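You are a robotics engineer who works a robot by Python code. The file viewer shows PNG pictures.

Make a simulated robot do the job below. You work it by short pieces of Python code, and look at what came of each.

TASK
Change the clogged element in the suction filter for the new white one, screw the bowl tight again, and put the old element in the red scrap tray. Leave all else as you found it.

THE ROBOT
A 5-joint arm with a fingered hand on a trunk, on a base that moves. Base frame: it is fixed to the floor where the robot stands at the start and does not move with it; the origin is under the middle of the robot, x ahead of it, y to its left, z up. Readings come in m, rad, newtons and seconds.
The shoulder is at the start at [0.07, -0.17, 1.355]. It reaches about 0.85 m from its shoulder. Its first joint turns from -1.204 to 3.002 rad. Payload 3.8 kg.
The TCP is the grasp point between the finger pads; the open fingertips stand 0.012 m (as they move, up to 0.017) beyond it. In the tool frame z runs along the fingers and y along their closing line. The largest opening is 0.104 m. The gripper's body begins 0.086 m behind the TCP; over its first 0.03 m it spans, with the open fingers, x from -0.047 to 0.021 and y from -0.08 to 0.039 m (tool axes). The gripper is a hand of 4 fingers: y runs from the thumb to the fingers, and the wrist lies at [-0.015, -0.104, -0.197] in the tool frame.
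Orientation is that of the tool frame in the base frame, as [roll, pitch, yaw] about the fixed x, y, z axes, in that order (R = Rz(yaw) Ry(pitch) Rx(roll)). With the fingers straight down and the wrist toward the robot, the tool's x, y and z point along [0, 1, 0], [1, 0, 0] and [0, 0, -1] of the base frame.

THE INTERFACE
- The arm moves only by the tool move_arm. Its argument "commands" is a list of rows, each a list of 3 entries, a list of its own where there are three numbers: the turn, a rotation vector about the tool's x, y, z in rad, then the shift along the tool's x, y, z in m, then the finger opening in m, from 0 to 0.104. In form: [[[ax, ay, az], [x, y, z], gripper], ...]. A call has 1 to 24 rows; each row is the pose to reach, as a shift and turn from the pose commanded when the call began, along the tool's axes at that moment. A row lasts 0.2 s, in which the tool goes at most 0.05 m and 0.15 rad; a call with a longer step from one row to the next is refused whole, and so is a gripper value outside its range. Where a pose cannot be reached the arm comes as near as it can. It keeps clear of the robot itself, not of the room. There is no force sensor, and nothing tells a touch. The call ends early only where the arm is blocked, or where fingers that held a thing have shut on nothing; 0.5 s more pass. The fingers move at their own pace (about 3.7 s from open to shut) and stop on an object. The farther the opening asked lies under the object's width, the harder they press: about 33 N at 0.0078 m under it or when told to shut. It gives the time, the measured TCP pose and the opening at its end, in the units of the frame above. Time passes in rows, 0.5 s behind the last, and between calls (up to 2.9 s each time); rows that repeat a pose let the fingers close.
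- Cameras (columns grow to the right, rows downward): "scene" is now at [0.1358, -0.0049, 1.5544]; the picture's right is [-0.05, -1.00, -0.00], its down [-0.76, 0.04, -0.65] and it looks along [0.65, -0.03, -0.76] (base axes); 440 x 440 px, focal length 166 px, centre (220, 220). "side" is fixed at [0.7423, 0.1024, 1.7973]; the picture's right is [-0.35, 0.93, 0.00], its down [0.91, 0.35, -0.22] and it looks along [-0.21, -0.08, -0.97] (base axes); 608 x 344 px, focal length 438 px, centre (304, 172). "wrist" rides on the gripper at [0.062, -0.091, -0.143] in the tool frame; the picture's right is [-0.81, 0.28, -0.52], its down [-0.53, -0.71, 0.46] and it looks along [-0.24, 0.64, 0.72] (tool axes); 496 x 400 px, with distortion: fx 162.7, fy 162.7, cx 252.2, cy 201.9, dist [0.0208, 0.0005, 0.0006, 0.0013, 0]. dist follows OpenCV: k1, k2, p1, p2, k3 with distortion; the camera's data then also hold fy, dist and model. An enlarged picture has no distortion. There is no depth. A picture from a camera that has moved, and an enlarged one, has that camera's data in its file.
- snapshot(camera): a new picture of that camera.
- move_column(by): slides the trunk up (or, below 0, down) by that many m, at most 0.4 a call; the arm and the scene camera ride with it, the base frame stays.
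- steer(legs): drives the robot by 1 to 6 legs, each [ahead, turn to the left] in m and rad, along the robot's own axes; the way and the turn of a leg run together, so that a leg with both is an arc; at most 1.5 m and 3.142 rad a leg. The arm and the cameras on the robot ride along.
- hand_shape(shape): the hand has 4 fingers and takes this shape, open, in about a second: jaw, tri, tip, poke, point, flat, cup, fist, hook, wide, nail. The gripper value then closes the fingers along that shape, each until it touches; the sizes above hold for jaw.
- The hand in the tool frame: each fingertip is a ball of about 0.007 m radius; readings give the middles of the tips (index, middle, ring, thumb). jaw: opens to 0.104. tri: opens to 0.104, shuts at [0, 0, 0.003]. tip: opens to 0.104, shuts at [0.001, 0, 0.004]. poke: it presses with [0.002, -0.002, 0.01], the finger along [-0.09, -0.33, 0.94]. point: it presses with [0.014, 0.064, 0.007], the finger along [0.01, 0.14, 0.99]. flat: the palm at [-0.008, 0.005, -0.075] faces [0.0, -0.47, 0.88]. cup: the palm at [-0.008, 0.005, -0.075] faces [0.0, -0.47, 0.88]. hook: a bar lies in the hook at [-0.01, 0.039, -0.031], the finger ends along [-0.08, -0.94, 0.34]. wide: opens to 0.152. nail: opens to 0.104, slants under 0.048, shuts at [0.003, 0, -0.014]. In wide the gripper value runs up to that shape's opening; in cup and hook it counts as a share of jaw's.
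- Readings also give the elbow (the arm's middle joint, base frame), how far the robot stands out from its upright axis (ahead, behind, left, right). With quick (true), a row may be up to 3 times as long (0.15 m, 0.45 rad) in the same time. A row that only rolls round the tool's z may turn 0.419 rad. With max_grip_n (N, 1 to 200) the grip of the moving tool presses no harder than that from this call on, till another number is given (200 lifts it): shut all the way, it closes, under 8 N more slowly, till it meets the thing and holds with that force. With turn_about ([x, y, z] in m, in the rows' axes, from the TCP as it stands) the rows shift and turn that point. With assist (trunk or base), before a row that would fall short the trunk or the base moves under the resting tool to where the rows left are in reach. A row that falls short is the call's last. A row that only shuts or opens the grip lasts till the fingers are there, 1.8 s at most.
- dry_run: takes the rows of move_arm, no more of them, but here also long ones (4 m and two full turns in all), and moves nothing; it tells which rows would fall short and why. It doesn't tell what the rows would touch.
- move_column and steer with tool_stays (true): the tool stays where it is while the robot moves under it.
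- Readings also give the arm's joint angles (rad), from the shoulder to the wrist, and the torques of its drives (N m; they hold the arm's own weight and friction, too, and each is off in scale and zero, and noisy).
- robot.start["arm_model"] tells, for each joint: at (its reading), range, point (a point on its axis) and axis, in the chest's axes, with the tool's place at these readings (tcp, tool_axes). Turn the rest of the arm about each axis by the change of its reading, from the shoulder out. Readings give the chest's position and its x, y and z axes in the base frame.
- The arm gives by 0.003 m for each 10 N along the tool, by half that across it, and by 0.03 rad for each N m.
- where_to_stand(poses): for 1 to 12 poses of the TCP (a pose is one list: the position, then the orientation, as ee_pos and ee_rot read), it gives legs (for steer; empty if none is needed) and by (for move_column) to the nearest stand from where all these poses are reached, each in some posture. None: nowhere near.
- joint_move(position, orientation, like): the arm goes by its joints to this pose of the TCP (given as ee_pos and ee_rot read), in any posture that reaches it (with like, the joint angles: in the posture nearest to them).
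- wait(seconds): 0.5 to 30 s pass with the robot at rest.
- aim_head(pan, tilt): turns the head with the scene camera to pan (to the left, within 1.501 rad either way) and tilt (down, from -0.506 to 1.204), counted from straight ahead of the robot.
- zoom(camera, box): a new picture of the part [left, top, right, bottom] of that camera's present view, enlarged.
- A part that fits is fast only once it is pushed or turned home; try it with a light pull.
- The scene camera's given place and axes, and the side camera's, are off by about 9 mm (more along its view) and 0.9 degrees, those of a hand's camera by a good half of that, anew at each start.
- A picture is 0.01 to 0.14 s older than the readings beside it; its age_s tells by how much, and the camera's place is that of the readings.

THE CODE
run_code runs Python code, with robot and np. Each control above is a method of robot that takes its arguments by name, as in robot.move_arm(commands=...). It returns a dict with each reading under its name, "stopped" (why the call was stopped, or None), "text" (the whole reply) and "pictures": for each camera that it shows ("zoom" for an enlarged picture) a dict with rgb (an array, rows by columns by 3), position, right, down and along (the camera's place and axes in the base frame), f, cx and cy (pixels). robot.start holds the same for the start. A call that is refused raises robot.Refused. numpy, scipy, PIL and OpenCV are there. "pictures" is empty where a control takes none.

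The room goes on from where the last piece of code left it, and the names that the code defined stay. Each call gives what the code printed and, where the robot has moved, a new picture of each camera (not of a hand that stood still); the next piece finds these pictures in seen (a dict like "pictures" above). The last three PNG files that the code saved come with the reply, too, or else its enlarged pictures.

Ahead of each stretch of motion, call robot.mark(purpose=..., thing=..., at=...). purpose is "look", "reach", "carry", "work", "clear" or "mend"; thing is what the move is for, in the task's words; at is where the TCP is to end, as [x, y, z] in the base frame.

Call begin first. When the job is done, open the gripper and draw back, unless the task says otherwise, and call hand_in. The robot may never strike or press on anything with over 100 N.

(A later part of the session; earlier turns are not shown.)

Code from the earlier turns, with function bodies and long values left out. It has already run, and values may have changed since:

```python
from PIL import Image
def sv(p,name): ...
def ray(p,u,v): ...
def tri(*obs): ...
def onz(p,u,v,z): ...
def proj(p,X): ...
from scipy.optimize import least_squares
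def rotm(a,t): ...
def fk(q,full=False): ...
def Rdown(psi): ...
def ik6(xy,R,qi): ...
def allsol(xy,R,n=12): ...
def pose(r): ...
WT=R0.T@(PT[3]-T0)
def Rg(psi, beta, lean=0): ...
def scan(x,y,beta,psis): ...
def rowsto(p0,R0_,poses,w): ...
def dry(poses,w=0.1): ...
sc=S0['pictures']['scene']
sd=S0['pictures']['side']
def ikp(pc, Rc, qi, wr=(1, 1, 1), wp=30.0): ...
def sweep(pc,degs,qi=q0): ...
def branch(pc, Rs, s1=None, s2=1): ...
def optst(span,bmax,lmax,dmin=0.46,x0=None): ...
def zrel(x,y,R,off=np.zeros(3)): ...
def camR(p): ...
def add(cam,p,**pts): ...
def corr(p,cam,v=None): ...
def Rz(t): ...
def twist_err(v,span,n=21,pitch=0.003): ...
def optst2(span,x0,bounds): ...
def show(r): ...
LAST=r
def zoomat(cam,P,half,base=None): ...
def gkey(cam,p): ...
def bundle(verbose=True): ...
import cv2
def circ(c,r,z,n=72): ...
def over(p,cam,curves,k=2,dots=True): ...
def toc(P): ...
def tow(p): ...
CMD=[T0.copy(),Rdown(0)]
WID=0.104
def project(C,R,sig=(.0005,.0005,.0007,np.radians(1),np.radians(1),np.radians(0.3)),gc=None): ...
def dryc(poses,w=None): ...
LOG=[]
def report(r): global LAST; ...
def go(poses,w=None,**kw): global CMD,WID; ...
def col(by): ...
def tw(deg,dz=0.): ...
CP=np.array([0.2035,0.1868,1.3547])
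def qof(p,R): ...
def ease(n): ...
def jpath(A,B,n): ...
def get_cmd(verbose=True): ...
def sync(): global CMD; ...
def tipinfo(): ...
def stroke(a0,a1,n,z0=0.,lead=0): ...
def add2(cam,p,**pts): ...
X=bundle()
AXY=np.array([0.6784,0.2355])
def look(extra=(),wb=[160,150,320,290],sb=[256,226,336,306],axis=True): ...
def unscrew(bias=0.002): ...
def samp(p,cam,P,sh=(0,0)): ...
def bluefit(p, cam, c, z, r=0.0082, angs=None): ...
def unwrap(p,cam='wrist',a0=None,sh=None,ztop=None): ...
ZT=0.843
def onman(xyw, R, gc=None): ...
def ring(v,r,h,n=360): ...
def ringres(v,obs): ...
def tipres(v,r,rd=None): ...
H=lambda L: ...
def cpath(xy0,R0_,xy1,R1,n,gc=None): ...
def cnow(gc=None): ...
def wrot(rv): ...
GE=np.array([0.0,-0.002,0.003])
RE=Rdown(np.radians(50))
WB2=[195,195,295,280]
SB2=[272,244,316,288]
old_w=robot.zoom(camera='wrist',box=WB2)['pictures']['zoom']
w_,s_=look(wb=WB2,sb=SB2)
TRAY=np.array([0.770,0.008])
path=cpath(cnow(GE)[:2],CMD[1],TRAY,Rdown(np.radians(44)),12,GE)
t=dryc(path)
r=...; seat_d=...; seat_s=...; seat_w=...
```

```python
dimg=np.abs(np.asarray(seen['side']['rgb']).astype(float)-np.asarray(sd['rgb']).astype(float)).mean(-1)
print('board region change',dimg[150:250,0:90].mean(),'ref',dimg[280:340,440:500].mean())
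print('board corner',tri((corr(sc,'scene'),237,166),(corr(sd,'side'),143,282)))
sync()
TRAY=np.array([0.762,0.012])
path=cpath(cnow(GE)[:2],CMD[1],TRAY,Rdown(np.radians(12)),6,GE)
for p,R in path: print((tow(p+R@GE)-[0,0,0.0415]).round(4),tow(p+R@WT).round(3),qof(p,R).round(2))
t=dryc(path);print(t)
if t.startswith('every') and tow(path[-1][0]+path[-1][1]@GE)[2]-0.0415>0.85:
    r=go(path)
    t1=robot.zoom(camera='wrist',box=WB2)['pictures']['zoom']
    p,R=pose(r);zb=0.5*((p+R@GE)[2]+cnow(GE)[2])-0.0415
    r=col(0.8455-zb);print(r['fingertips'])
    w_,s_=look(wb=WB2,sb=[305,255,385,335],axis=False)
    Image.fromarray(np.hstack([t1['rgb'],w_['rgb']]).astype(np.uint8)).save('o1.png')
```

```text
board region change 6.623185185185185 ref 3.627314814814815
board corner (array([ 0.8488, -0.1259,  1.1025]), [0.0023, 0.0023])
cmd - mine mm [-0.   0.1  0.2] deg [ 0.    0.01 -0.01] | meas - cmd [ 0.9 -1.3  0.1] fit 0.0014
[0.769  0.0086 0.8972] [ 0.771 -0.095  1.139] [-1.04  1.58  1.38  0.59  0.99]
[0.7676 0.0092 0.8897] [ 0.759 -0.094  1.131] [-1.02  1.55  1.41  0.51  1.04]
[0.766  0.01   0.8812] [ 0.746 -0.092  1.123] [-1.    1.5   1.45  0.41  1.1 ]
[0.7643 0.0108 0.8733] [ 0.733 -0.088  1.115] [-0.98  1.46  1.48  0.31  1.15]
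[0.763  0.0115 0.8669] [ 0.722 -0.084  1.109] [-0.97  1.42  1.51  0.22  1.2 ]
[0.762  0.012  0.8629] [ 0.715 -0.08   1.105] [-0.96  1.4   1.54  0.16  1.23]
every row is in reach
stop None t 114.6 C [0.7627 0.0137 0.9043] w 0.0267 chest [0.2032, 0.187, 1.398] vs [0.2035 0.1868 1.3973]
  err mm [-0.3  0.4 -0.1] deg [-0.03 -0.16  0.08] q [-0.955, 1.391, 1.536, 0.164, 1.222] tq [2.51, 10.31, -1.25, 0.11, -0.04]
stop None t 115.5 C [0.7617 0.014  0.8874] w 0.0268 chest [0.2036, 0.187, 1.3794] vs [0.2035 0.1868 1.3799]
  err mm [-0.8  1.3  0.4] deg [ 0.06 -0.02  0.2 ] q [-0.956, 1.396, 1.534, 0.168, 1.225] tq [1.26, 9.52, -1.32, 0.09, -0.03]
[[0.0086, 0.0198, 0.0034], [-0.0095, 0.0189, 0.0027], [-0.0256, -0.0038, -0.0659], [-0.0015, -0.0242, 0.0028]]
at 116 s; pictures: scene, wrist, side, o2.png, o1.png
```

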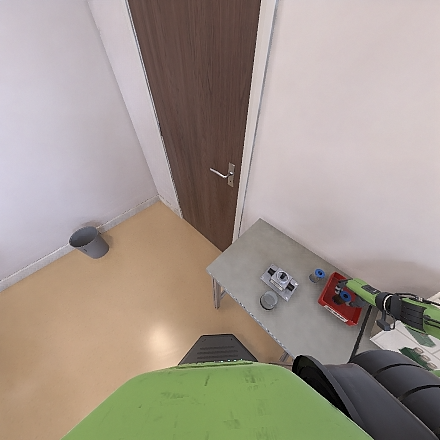

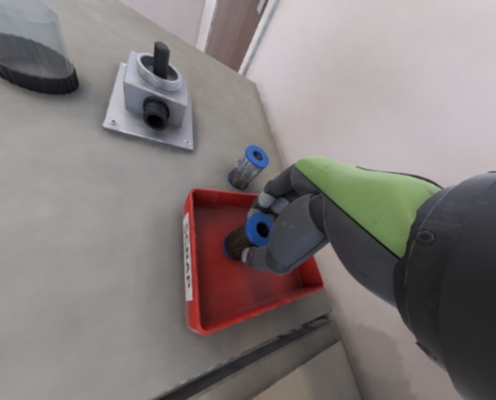

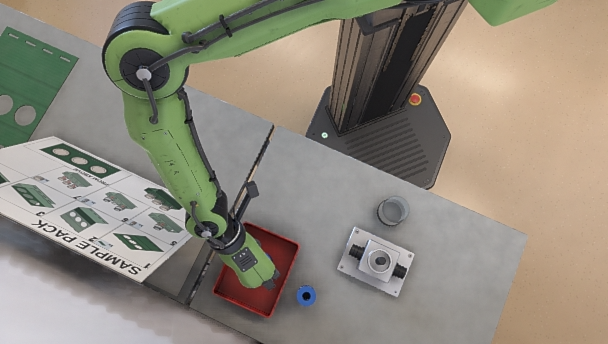

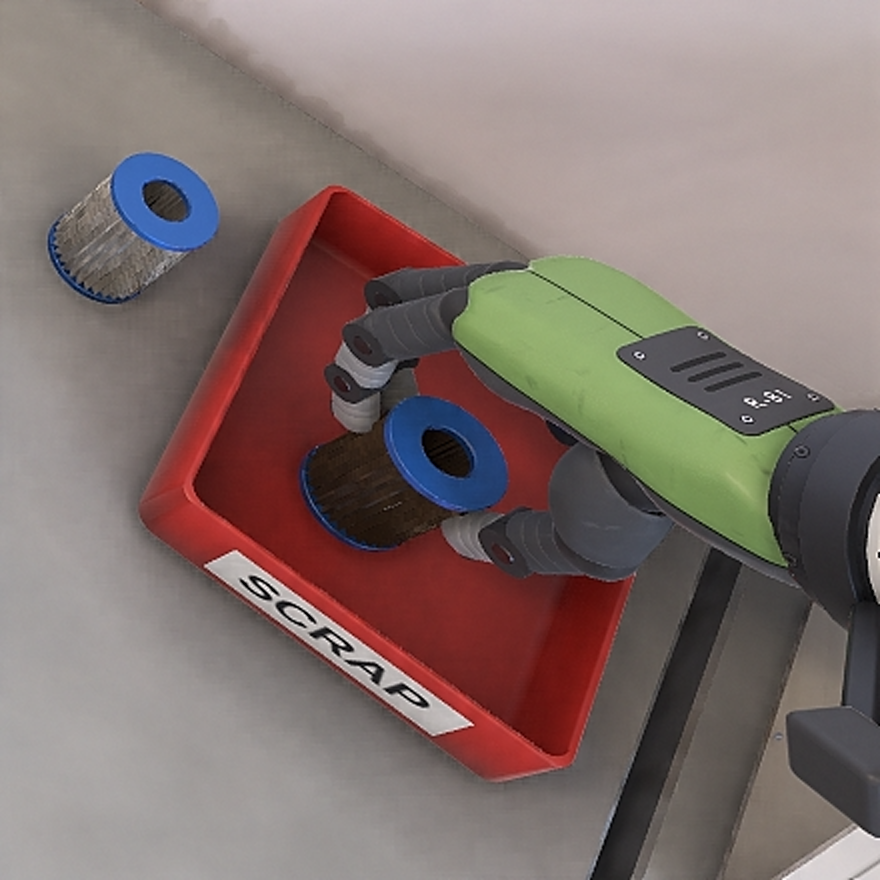

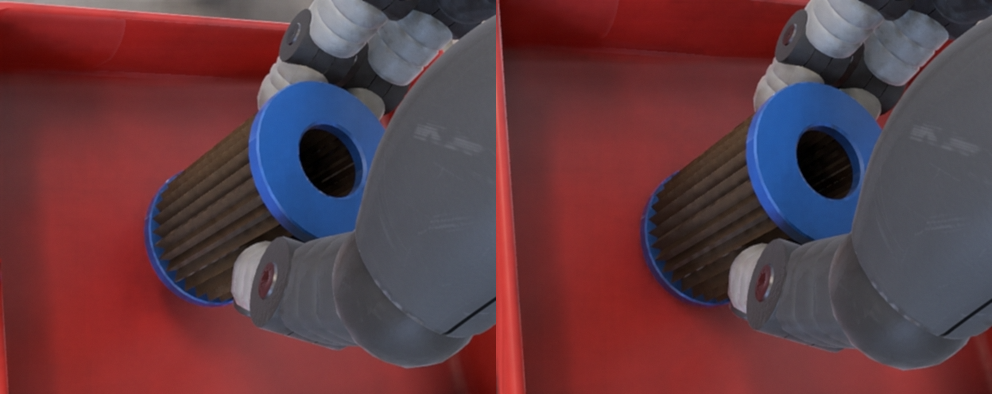

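```python
robot.mark(purpose='clear',thing='clogged element',at=[*TRAY.tolist(),0.926])
sync()
r=go([tuple(CMD)],0.056)
r=col(0.036)
nw=robot.zoom(camera='wrist',box=[190,140,310,260])['pictures']['zoom']
NEW=X['new'][:2]
robot.mark(purpose='reach',thing='new white element',at=[*NEW.tolist(),0.8875])
sync()
path=cpath(cnow(GE)[:2],CMD[1],NEW,Rdown(np.radians(12)),7,GE)
for p,R in path: print(tow(p+R@GE).round(4),qof(p,R).round(2))
t=dryc(path);print(t)
if t.startswith('every'):
    r=go(path)
    w_,s_=look(extra=[circ(NEW,0.019,0.903),circ(NEW,0.019,0.843)],wb=[160,190,300,320],sb=[290,245,370,325],axis=False)
```

```text
cmd - mine mm [-0.   0.4 -0.2] deg [ 0.03 -0.02 -0.  ] | meas - cmd [-0.8  0.9  0.6] fit 0.0011
stop None t 117.0 C [0.762  0.0139 0.8871] w 0.0558 chest [0.204, 0.1867, 1.3794] vs [0.2035 0.1868 1.3799]
  err mm [-0.7  0.6  0.3] deg [ 0.06 -0.11  0.2 ] q [-0.955, 1.395, 1.534, 0.168, 1.223] tq [2.1, 10.37, -1.47, 0.2, 0.01]
stop None t 118.0 C [0.7641 0.0142 0.9221] w 0.0559 chest [0.2037, 0.1869, 1.4148] vs [0.2035 0.1868 1.4159]
  err mm [ 1.1 -0.6 -0.7] deg [ 0.06 -0.11  0.2 ] q [-0.956, 1.395, 1.534, 0.168, 1.223] tq [2.42, 10.82, -1.61, 0.28, 0.05]
cmd - mine mm [-0.3 -0.2 -0.1] deg [-0.    0.01  0.  ] | meas - cmd [ 1.4 -0.4 -0.7] fit 0.0011
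[0.7647 0.0228 0.9282] [-0.95  1.42  1.56  0.14  1.25]
[0.7691 0.0385 0.9366] [-0.95  1.46  1.6   0.1   1.29]
[0.7743 0.0572 0.9474] [-0.94  1.5   1.64  0.06  1.34]
[0.7797 0.0768 0.9597] [-0.94  1.56  1.68  0.01  1.39]
[0.7849 0.0954 0.9722] [-0.93  1.61  1.72 -0.02  1.45]
[0.7893 0.1111 0.9833] [-0.92  1.66  1.74 -0.05  1.5 ]
[0.7923 0.122  0.9913] [-0.92  1.7   1.76 -0.06  1.53]
every row is in reach
stop None t 120.0 C [0.7938 0.124  0.9926] w 0.0559 chest [0.2023, 0.1861, 1.4165] vs [0.2035 0.1868 1.4159]
  err mm [0.4 0.  1.3] deg [-0.02 -0.16  0.2 ] q [-0.916, 1.7, 1.759, -0.059, 1.531] tq [6.36, 9.72, -1.85, 0.09, -0.07]
at 120 s; pictures: scene, wrist, side, o1.png, o2.png
```

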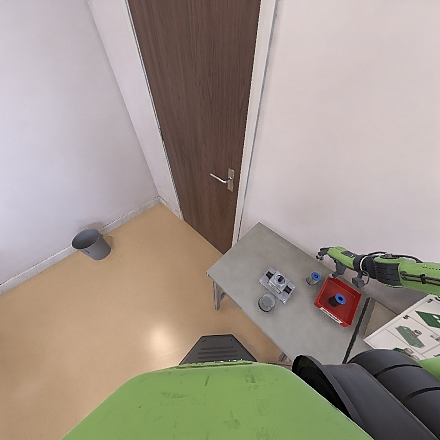

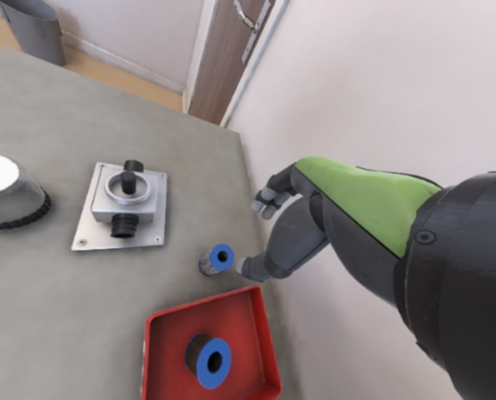

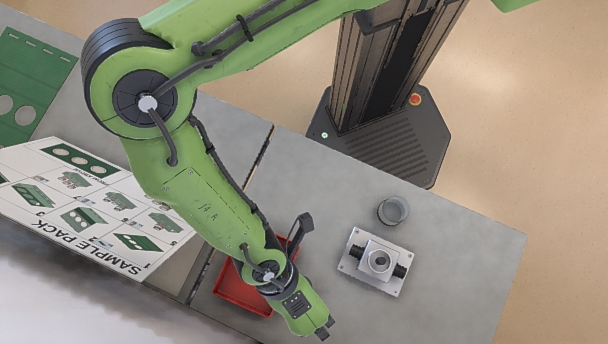

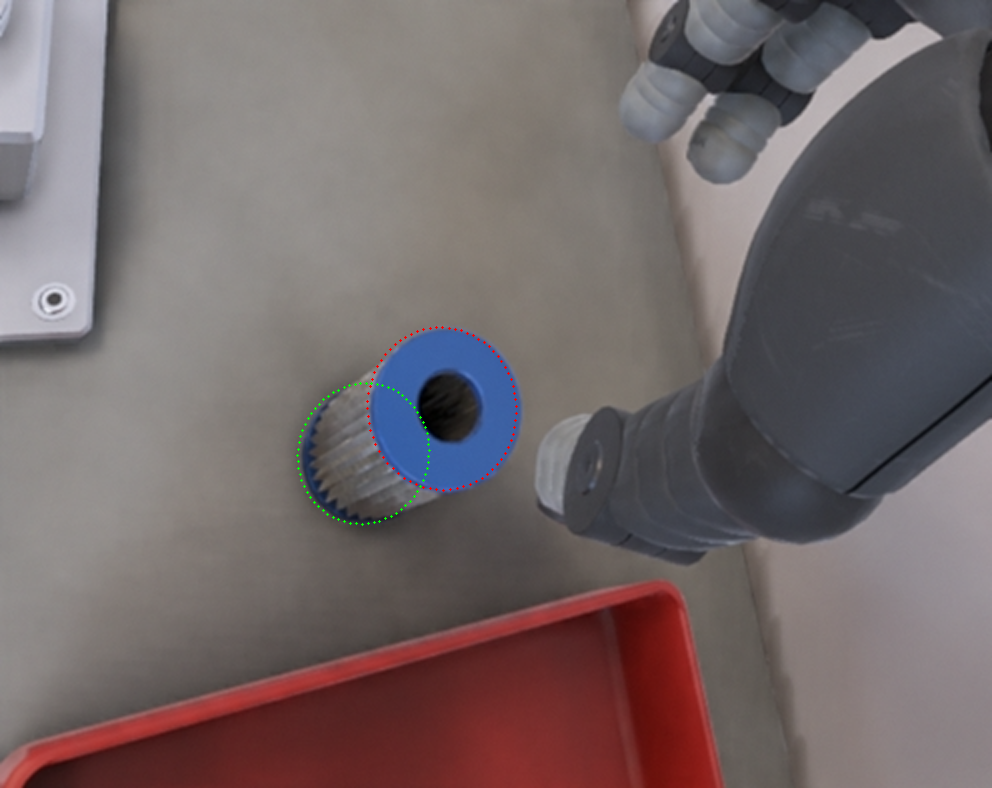

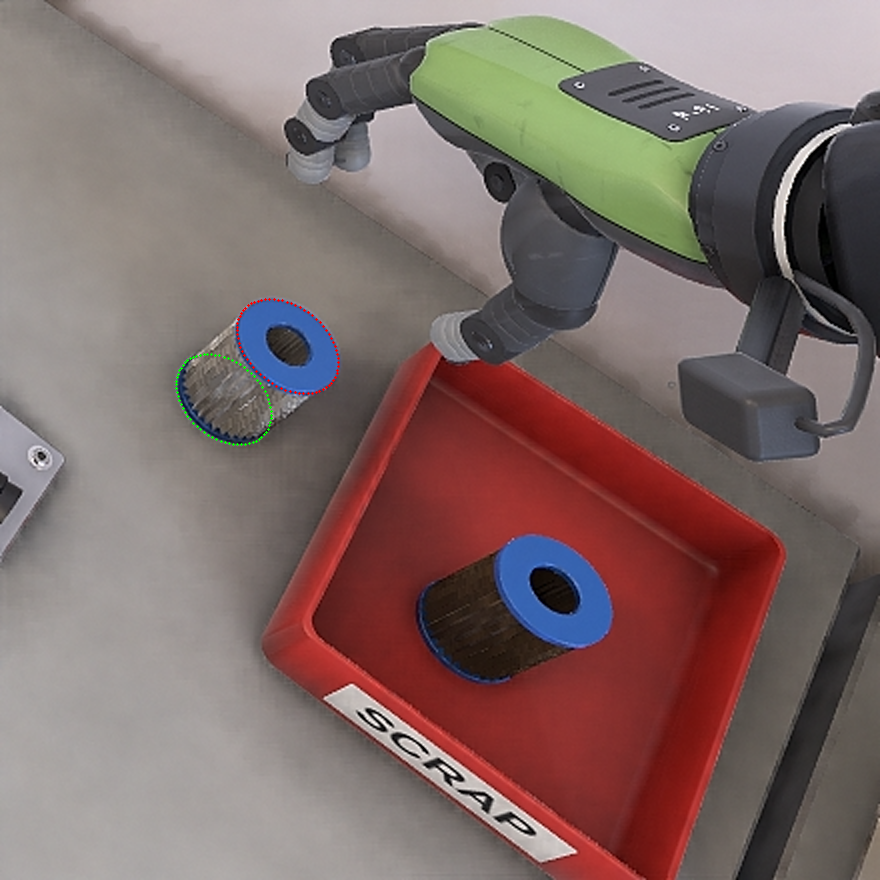

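```python
r=col(0.8843-cnow(GE)[2]-0.0005);sync()
n_open=robot.zoom(camera='wrist',box=WB2)['pictures']['zoom']
r=go([tuple(CMD)],0.02,max_grip_n=22);print(r['fingertips']);RNEW=r
w_,s_=look(extra=[circ(NEW,0.019,0.903),circ(NEW,0.019,0.843)],wb=WB2,sb=[300,245,350,295],axis=False);n_shut=w_
Image.fromarray(np.hstack([n_open['rgb'],n_shut['rgb'],t1['rgb']]).astype(np.uint8)).save('o3.png')
sw,ss,sdd=corr(seat_w,'wrist'),corr(seat_s,'scene'),corr(seat_d,'side')
print('spigot top',tri((sw,305,183),(ss,260.5,152),(sdd,331,167.5)))
```

```text
stop the arm was blocked; the commanded pose is now the measured one t 121.8 C [0.7977 0.1394 0.9072] w 0.0576 chest [0.1998, 0.1863, 1.3164] vs [0.2035 0.1868 1.3085]
  err mm [13.5  8.7 23.4] deg [ 1.01 -3.8   0.65] q [-0.857, 1.662, 1.768, -0.049, 1.497] tq [0.77, 8.87, -2.86, -0.94, -0.3]
time: 121.8
ee_pos: [0.7976, 0.1392, 0.9102]
ee_rot: [3.073, -0.003, 2.535]
width: 0.0576
shape: tri
fingertips: [[0.0101, 0.038, 0.0052], [-0.009, 0.0355, 0.0036], [-0.0244, -0.0069, -0.0558], [-0.0005, -0.0358, 0.003]]
joint angles: [-0.857, 1.662, 0.0, 1.768, 0.0, -0.049, 1.497]
joint torques: [0.77, 8.87, 0.61, -2.86, -0.16, -0.94, -0.3]
elbow: [0.632, -0.1122, 1.3143]
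trunk travel left (down, up): [-0.77, 0.17]
robot x, y, heading: [0.2044, 0.1872, 0.745]
stands out: [0.473, 0.272, 0.309, 0.565]
chest position: [0.1998, 0.1863, 1.3164]
chest axes: [[0.7358, 0.6772, 0.0019], [-0.6772, 0.7358, -0.0018], [-0.0026, 0.0001, 1.0]]
head pan, tilt: [-0.054, 0.862]
stopped: the arm was blocked; the commanded pose is now the measured one
the hand was carried 0.015 m aside
cmd - mine mm [12.3  4.4 18.5] deg [ 0.62 -2.4   0.32] | meas - cmd [1.2 4.3 4.9] fit 0.0031
stop None t 124.9 C [0.8001 0.1417 0.9084] w 0.0239 chest [0.1993, 0.1889, 1.3176] vs [0.2035 0.1868 1.3085]
  err mm [4.5 4.4 6.1] deg [ 0.45 -1.16  0.39] q [-0.859, 1.67, 1.766, -0.045, 1.506] tq [-3.27, 6.56, -3.36, -1.15, -0.35]
[[0.009, 0.0254, 0.003], [-0.0091, 0.0136, 0.002], [-0.0254, -0.0059, -0.0611], [0.0005, -0.007, -0.0004]]
spigot top (array([0.6789, 0.2361, 0.9269]), [0.0011, 0.0008, 0.0004])
at 125 s; pictures: scene, wrist, side, o1.png, o2.png, o3.png
```

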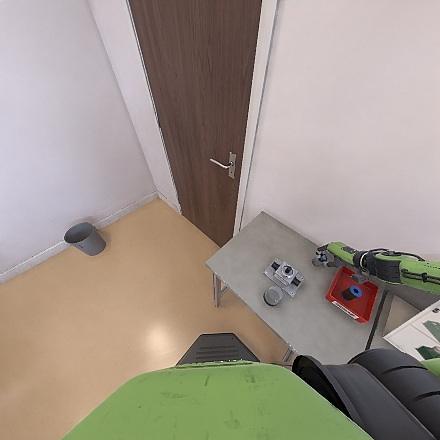

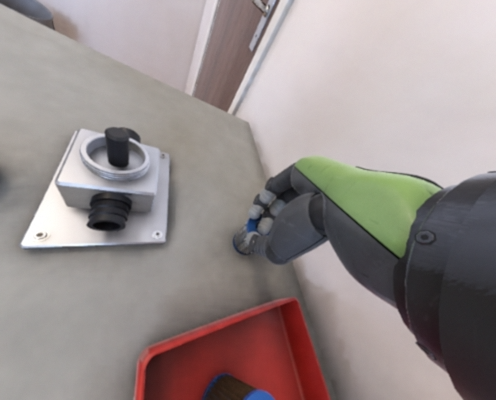

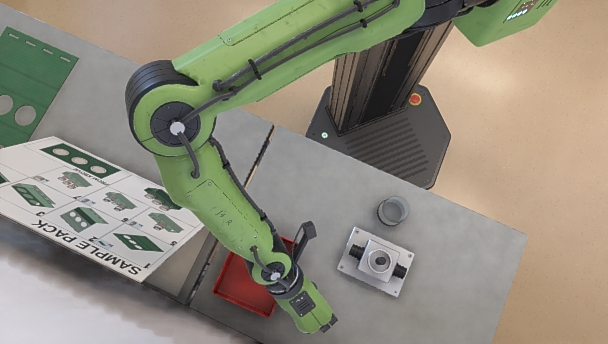

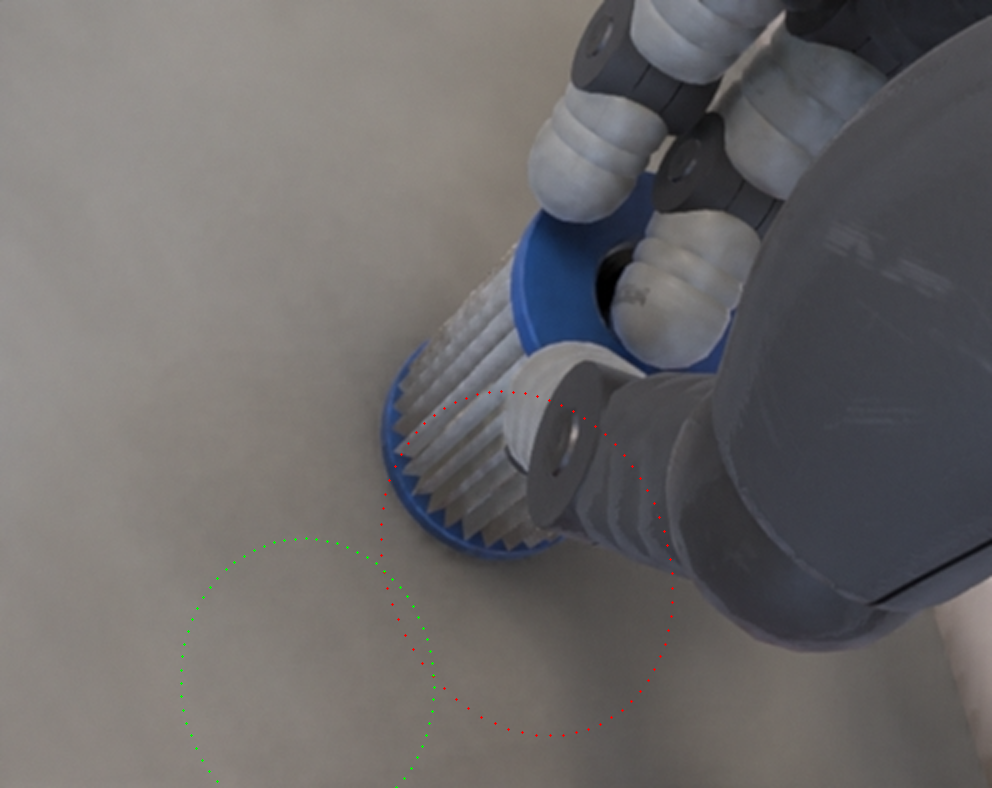

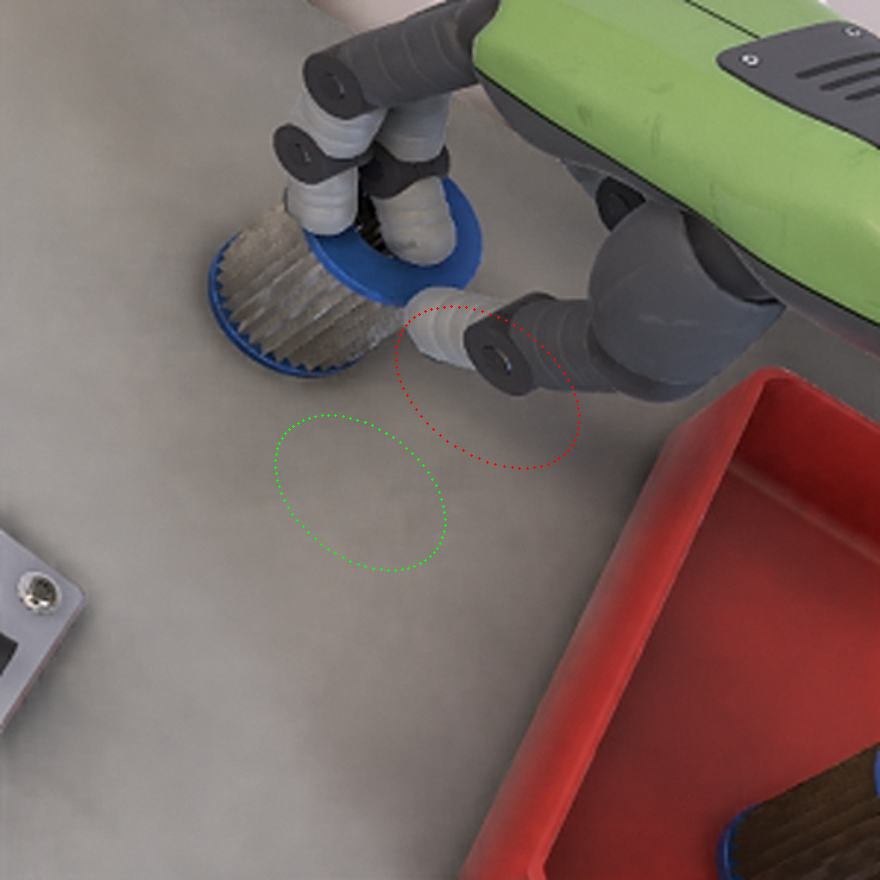

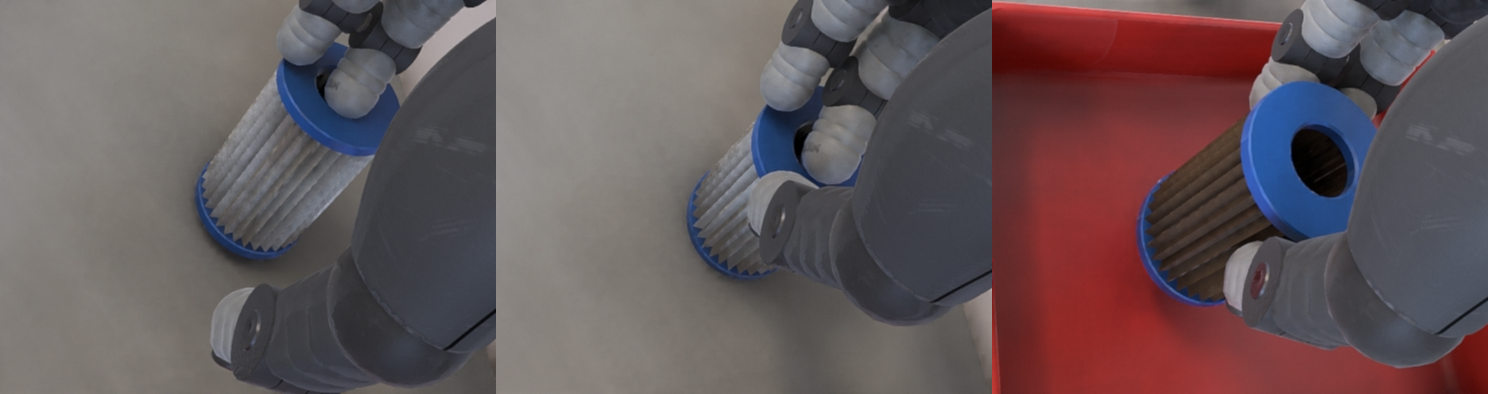

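```python
robot.mark(purpose='mend',thing='new white element',at=[0.80,0.142,0.93])
CP[2]=1.3176
sync()
print('manifold residual',branch(CMD[0],CMD[1][None])[0])
pm=toc(pose(LAST)[0]);dl=pm-CMD[0];print(dl)
path=[(CMD[0]+dl*[0.5,0.5,0.5],CMD[1]),(CMD[0]+dl*[0.8,0.8,1],CMD[1])]+[(CMD[0]+dl*[0.8,0.8,1]+[0,0,0.002*k],CMD[1]) for k in range(1,8)]
r=go(path,0.028);print(r['fingertips'])
w_,s_=look(wb=WB2,sb=[295,235,345,285],axis=False)
```

```text
cmd - mine mm [-2.1 -0.5 -9.2] deg [-0.01  0.01  0.02] | meas - cmd [6.6 4.9 6.2] fit 0.0008
manifold residual [-0.00058548]
[0.00659588 0.00486905 0.00620888]
stop None t 125.7 C [0.8003 0.1425 0.9098] w 0.0268 chest [0.2013, 0.1866, 1.3176] vs [0.2035 0.1868 1.3176]
  err mm [  2.1   1.5 -12.6] deg [ 0.17 -0.65  0.08] q [-0.866, 1.695, 1.777, -0.061, 1.531] tq [2.04, 9.21, -1.94, -0.46, -0.15]
[[0.0087, 0.0235, 0.0045], [-0.0089, 0.0205, 0.0044], [-0.0248, -0.007, -0.0545], [0.0006, -0.0201, 0.0028]]
at 126 s; pictures: scene, wrist, side, o1.png, o2.png
```

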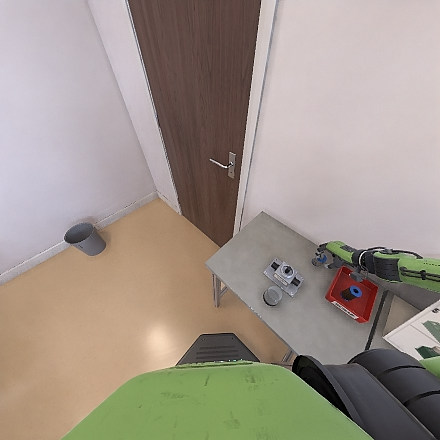

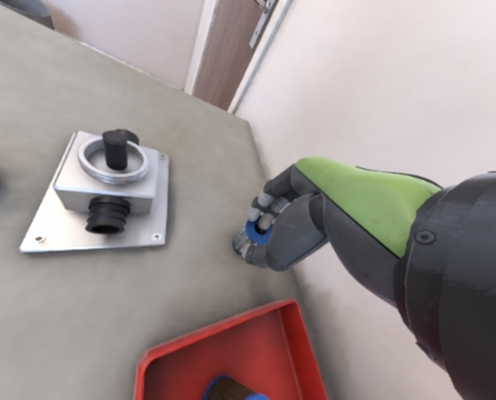

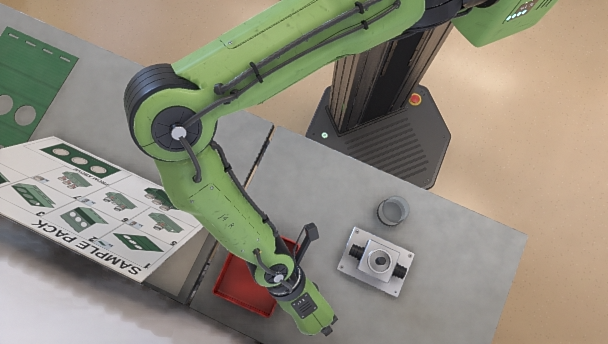

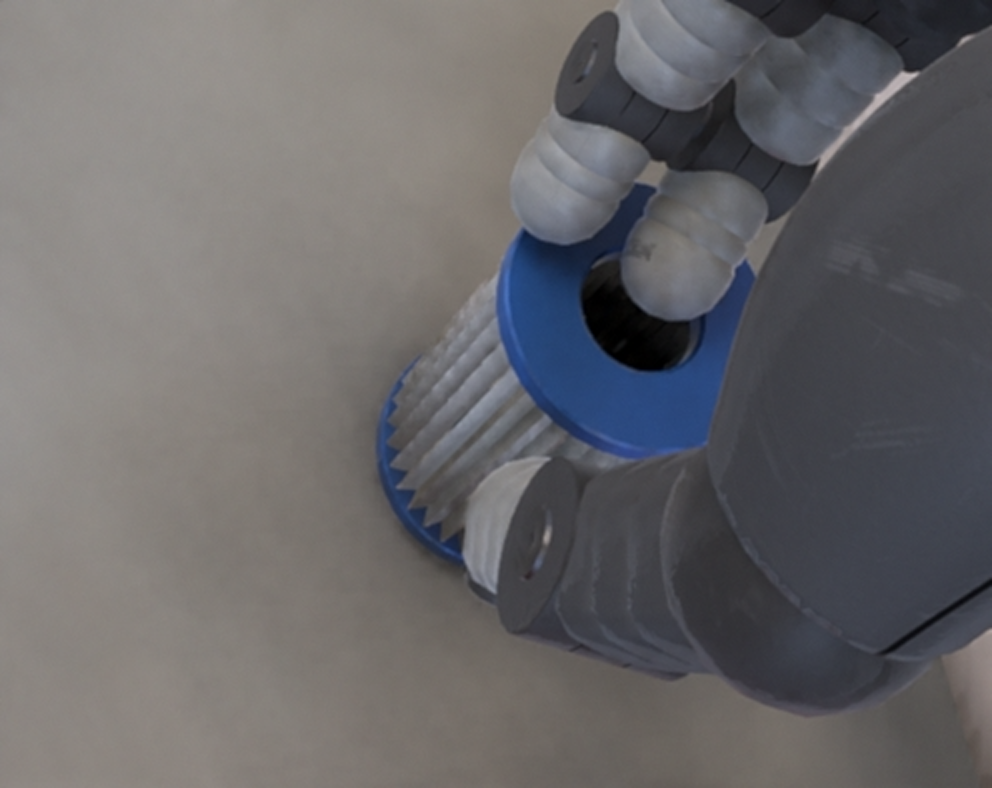

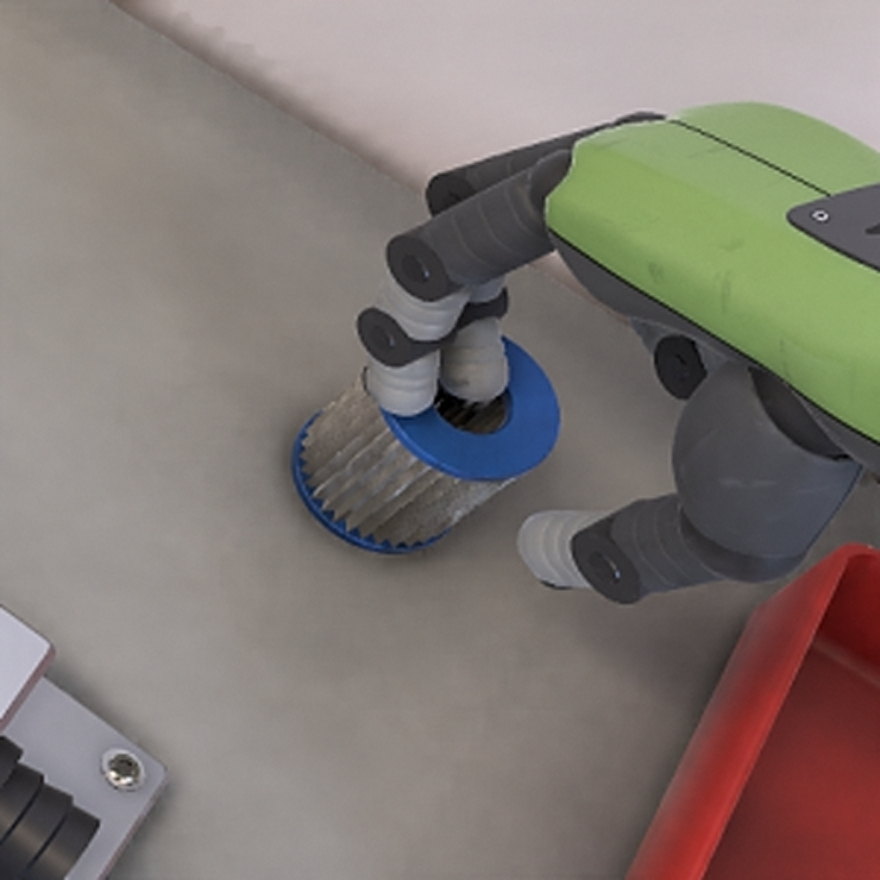

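```python
print(LAST['text'])
sync()
print('manifold residual',branch(CMD[0],CMD[1][None])[0])
for r,_,_,_ in LOG:
    ex=r['text'].split('head pan, tilt')[1].split('\n')[1:]
    if ex: print(r['time'],ex)
```

```text
time: 125.7
ee_pos: [0.8002, 0.1424, 0.9128]
ee_rot: [3.087, -0.002, 2.531]
width: 0.0268
shape: tri
fingertips: [[0.0087, 0.0235, 0.0045], [-0.0089, 0.0205, 0.0044], [-0.0248, -0.007, -0.0545], [0.0006, -0.0201, 0.0028]]
joint angles: [-0.866, 1.695, 0.0, 1.777, 0.0, -0.061, 1.531]
joint torques: [2.04, 9.21, 0.63, -1.94, -0.16, -0.46, -0.15]
elbow: [0.6348, -0.1028, 1.3222]
out of reach, approached as far as the arm can: row 3 (row 3: the arm can't take that pose from this posture; short by 0.003 m and 0.0 rad)
joints allow a turn about the tool's z of: [0.349, 0.0]
trunk travel left (down, up): [-0.77, 0.17]
robot x, y, heading: [0.2044, 0.1872, 0.745]
stands out: [0.47, 0.272, 0.309, 0.567]
chest position: [0.2013, 0.1866, 1.3176]
chest axes: [[0.7361, 0.6768, 0.0005], [-0.6768, 0.7361, -0.0006], [-0.0008, 0.0002, 1.0]]
head pan, tilt: [-0.054, 0.862]
cmd - mine mm [  0.6  -0.  -14.8] deg [ 0.02 -0.02  0.01] | meas - cmd [1.5 1.5 2.2] fit 0.0011
manifold residual [-0.00058195]
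121.8 ['stopped: the arm was blocked; the commanded pose is now the measured one', 'the hand was carried 0.015 m aside']
at 126 s; pictures: scene, wrist, side
```

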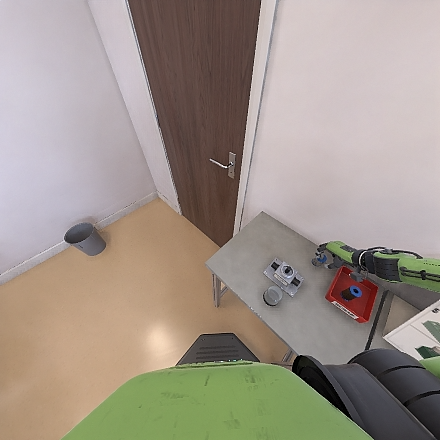

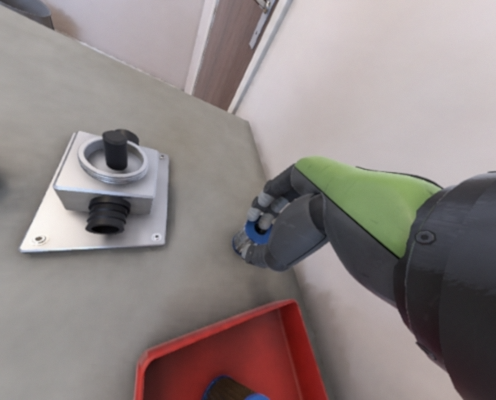

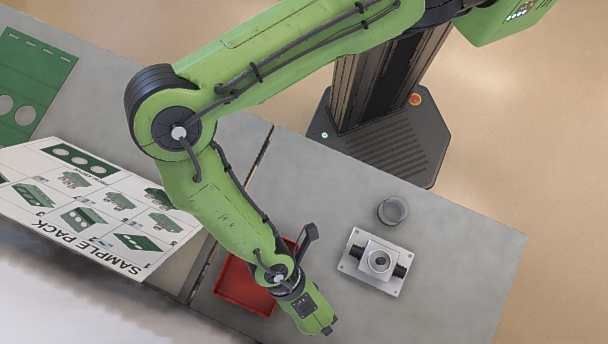

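```python
def go(poses,w=None,**kw):
    global CMD,WID
    w=WID if w is None else w
    r=robot.move_arm(commands=rowsto(*CMD,poses,w),**kw)
    CMD=[np.array(poses[-1][0]),np.array(poses[-1][1])];WID=float(w[-1] if hasattr(w,'__len__') else w)
    report(r)
    if r['stopped'] or 'out of reach' in r['text']: print(r['text']);raise RuntimeError('move ended early')
    return r
def col(by):
    r=robot.move_column(by=float(by));CP[2]+=by;report(r)
    if r['stopped'] or 'aside' in r['text']: print(r['text']);raise RuntimeError('column move ended early')
    return r
r=col(0.008)
w_,s_=look(wb=WB2,sb=[295,235,345,285],axis=False)
```

```text
stop None t 126.7 C [0.7997 0.1408 0.9155] w 0.0282 chest [0.203, 0.187, 1.3258] vs [0.2035 0.1868 1.3256]
  err mm [-0.1  0.7 -0.1] deg [-0.11  0.01  0.08] q [-0.876, 1.702, 1.777, -0.065, 1.536] tq [5.68, 11.24, -1.33, -0.09, 0.04]
at 127 s; pictures: scene, wrist, side, o1.png, o2.png
```

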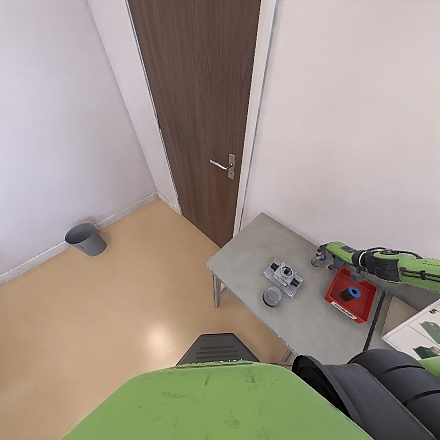

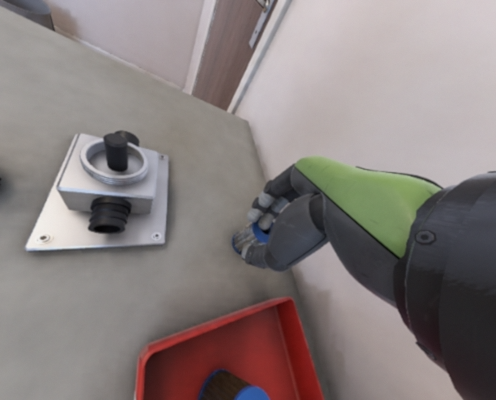

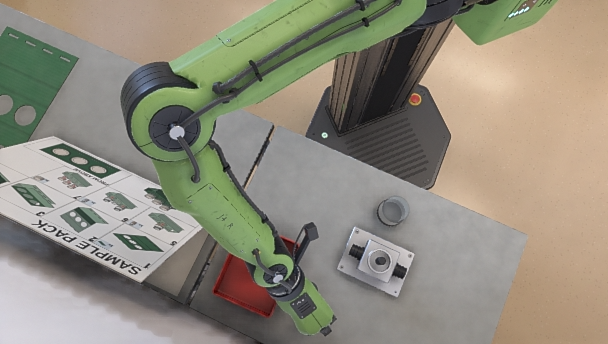

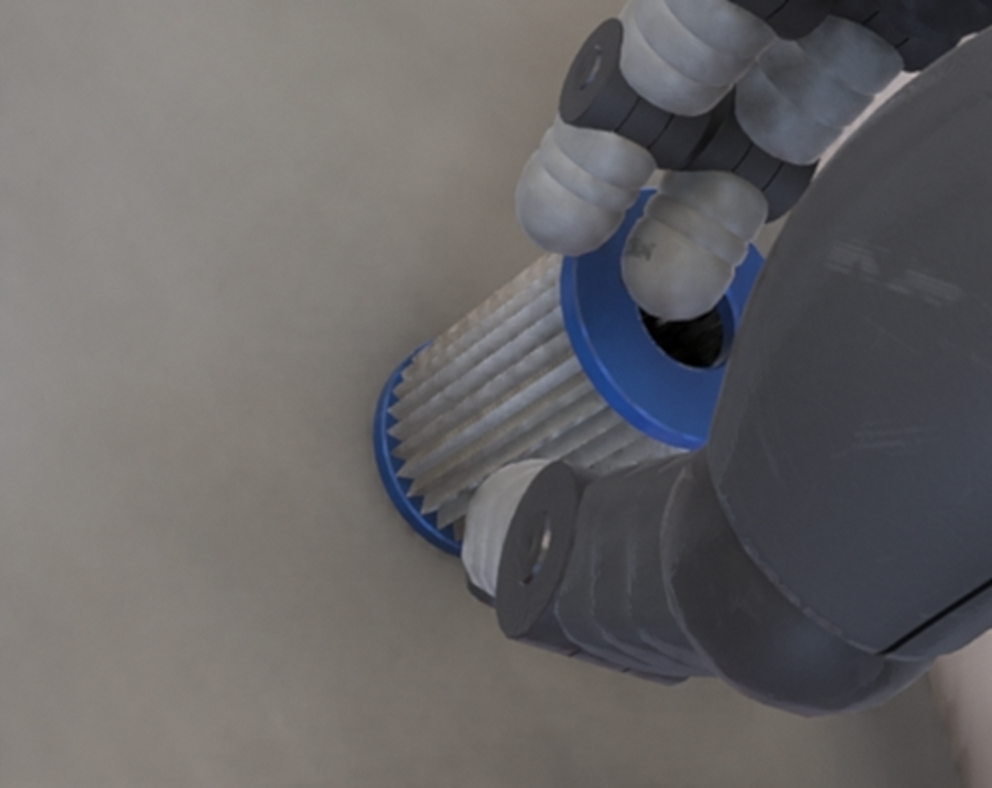

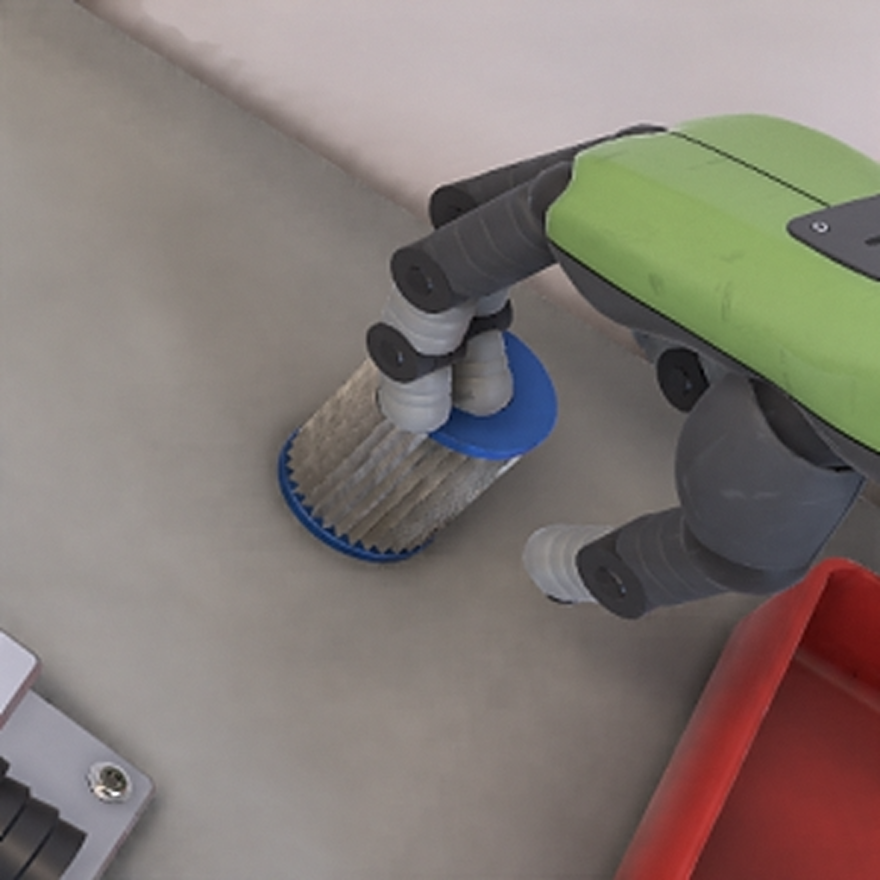

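```python
def blue(p):
    im=cv2.GaussianBlur(np.asarray(p['rgb']).astype(np.float32),(0,0),1.0)
    return np.clip(((im[...,2]-im[...,0])/(im.sum(-1)/3+10)-0.25)/0.35,0,1)
def fit_elem(obs_pts,v0,extra=None):
    s=least_squares(lambda v:np.r_[ringres(v,obs_pts),extra(v) if extra else []],v0,x_scale=[.001]*3+[.02]*2);return s.x,s.fun
w2,s2=look(wb=WB2,sb=[295,235,345,285],axis=False)
print(np.abs(w2['rgb'].astype(float)-w_['rgb']).mean())
wc,scn=corr(w_,'wrist'),corr(s_,'scene')
obs=[(wc,0.019,0,H([(374,430),(381,388),(405,360),(381,472),(410,521),(455,555)])),
     (wc,0.019,0.06,H([(577,270),(581,320),(605,373),(650,419),(700,437)])),(wc,0.008,0.06,H([(645,330),(670,357),(705,367)])),
     (scn,0.019,0,H([(279,468),(290,438),(287,503),(320,540),(370,562),(410,556)])),(scn,0.019,0.06,H([(520,345),(548,378),(557,410),(540,442)]))]
v,fu=fit_elem(obs,[0.81,0.155,0.843,0,0]);print(v[:3].round(4),np.degrees(v[3:]).round(1),(fu*1000).round(1))
p,R=pose(LAST);print((np.array(LAST['fingertips'])@R.T+p).round(4),'top',ring(v,0,0.06,1))
cs=[ring(v,0.019,0,72),ring(v,0.019,0.06,72),ring(v,0.008,0.06,36)]
Image.fromarray(over(w2,'wrist',cs)).save('o1.png');Image.fromarray(over(s2,'scene',cs)).save('o2.png')
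```

```text
3.144332323563124
[0.8331 0.1525 0.8393] [-0.5  1.3] [-0.3  0.2 -0.1 -0.5 -0.8 -0.4 -0.7 -0.4 -0.2 -0.3 -0.8  0.5  0.2  0.1
 -0.6 -0.4  0.1  0.4  0.5 -0.2 -1.5 -0.4  0.5  0.9]
[[0.8048 0.1623 0.9152]
 [0.8182 0.1529 0.9152]
 [0.8146 0.1188 0.9727]
 [0.7875 0.1223 0.9145]] top [[0.83451296 0.1530131  0.89931304]]
at 127 s; pictures: o1.png, o2.png
```

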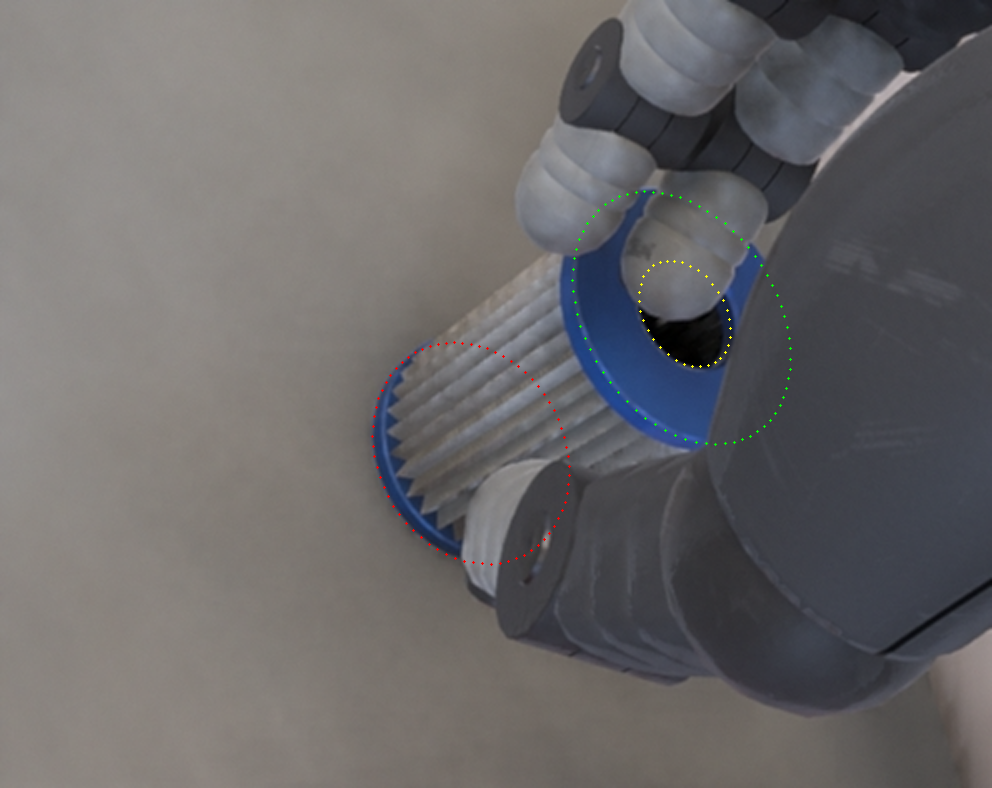

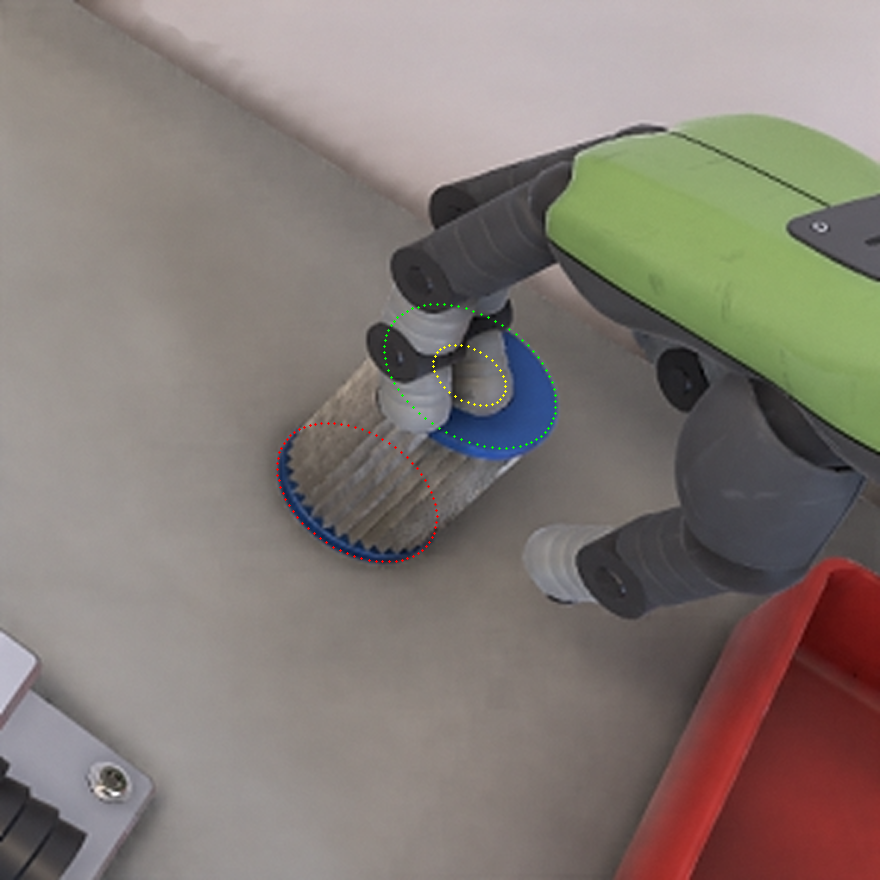

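```python
v,fu=fit_elem(obs,v,lambda v:np.r_[(v[2]-0.843)*10,v[3:]*2]);print(v[:3].round(4),(fu*1000).round(1));NEW=v[:2].copy()
sn=corr(seen['scene'],'scene');print('wall',onz(sn,263,212,ZT),onz(scn,75/2,2/2,ZT),onz(scn,440/2,232/2,ZT))
for bd,ld in ((0,0),(-3,0),(0,4),(-2,3),(0,7),(-3,5)):
    zz=[zrel(*toc([*AXY,1])[:2],Rg(np.radians(ps),np.radians(bd),np.radians(ld)),GE) for ps in range(20,115,10)]
    print(bd,ld,[round(float(z),3) for z,q in zz],'| new',[round(float(zrel(*toc([*NEW,1])[:2],Rg(np.radians(ps),np.radians(bd),np.radians(ld)),GE)[0]),3) for ps in range(-20,70,10)])
print(CMD[0])
```

```text
[0.8313 0.1527 0.843 ] [-0.6 -0.5 -1.2 -0.5 -0.3  0.3 -1.6 -1.1 -0.6 -0.2 -0.4  0.4  0.6  0.9
  0.  -0.3  0.8  1.   0.7 -0.3 -2.  -1.2 -0.5 -0.2 -0.2 -0.   0. ]
wall [0.9468 0.4873 0.843 ] [0.9277 0.2681 0.843 ] [0.9194 0.1627 0.843 ]
0 0 [-0.36, -0.364, -0.365, -0.363, -0.359, -0.352, -0.345, -0.338, -0.334, -0.334] | new [-0.407, -0.396, -0.391, -0.387, -0.38, -0.37, -0.358, -0.343, -0.327]
-3 0 [-0.358, -0.364, -0.365, -0.363, -0.356, -0.348, -0.338, -0.328, -0.32, -0.318] | new [-0.395, -0.389, -0.387, -0.384, -0.378, -0.367, -0.353, -0.335, -0.316]
0 4 [-0.364, -0.366, -0.365, -0.36, -0.353, -0.344, -0.335, -0.328, -0.324, -0.327] | new [-0.4, -0.394, -0.389, -0.382, -0.373, -0.36, -0.345, -0.328, -0.31]
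-2 3 [-0.362, -0.366, -0.365, -0.36, -0.353, -0.343, -0.333, -0.323, -0.317, -0.318] | new [-0.395, -0.391, -0.388, -0.382, -0.373, -0.361, -0.345, -0.327, -0.307]
0 7 [-0.367, -0.366, -0.363, -0.356, -0.347, -0.337, -0.327, -0.319, -0.316, -0.322] | new [-0.396, -0.392, -0.386, -0.378, -0.366, -0.352, -0.334, -0.315, -0.295]
-3 5 [-0.364, -0.366, -0.363, -0.357, -0.348, -0.336, -0.324, -0.313, -0.306, -0.307] | new [-0.391, -0.389, -0.386, -0.379, -0.369, -0.355, -0.337, -0.316, -0.293]
[ 0.40775051 -0.43801298 -0.40701351]
at 127 s; pictures: none, as the robot has not moved
```

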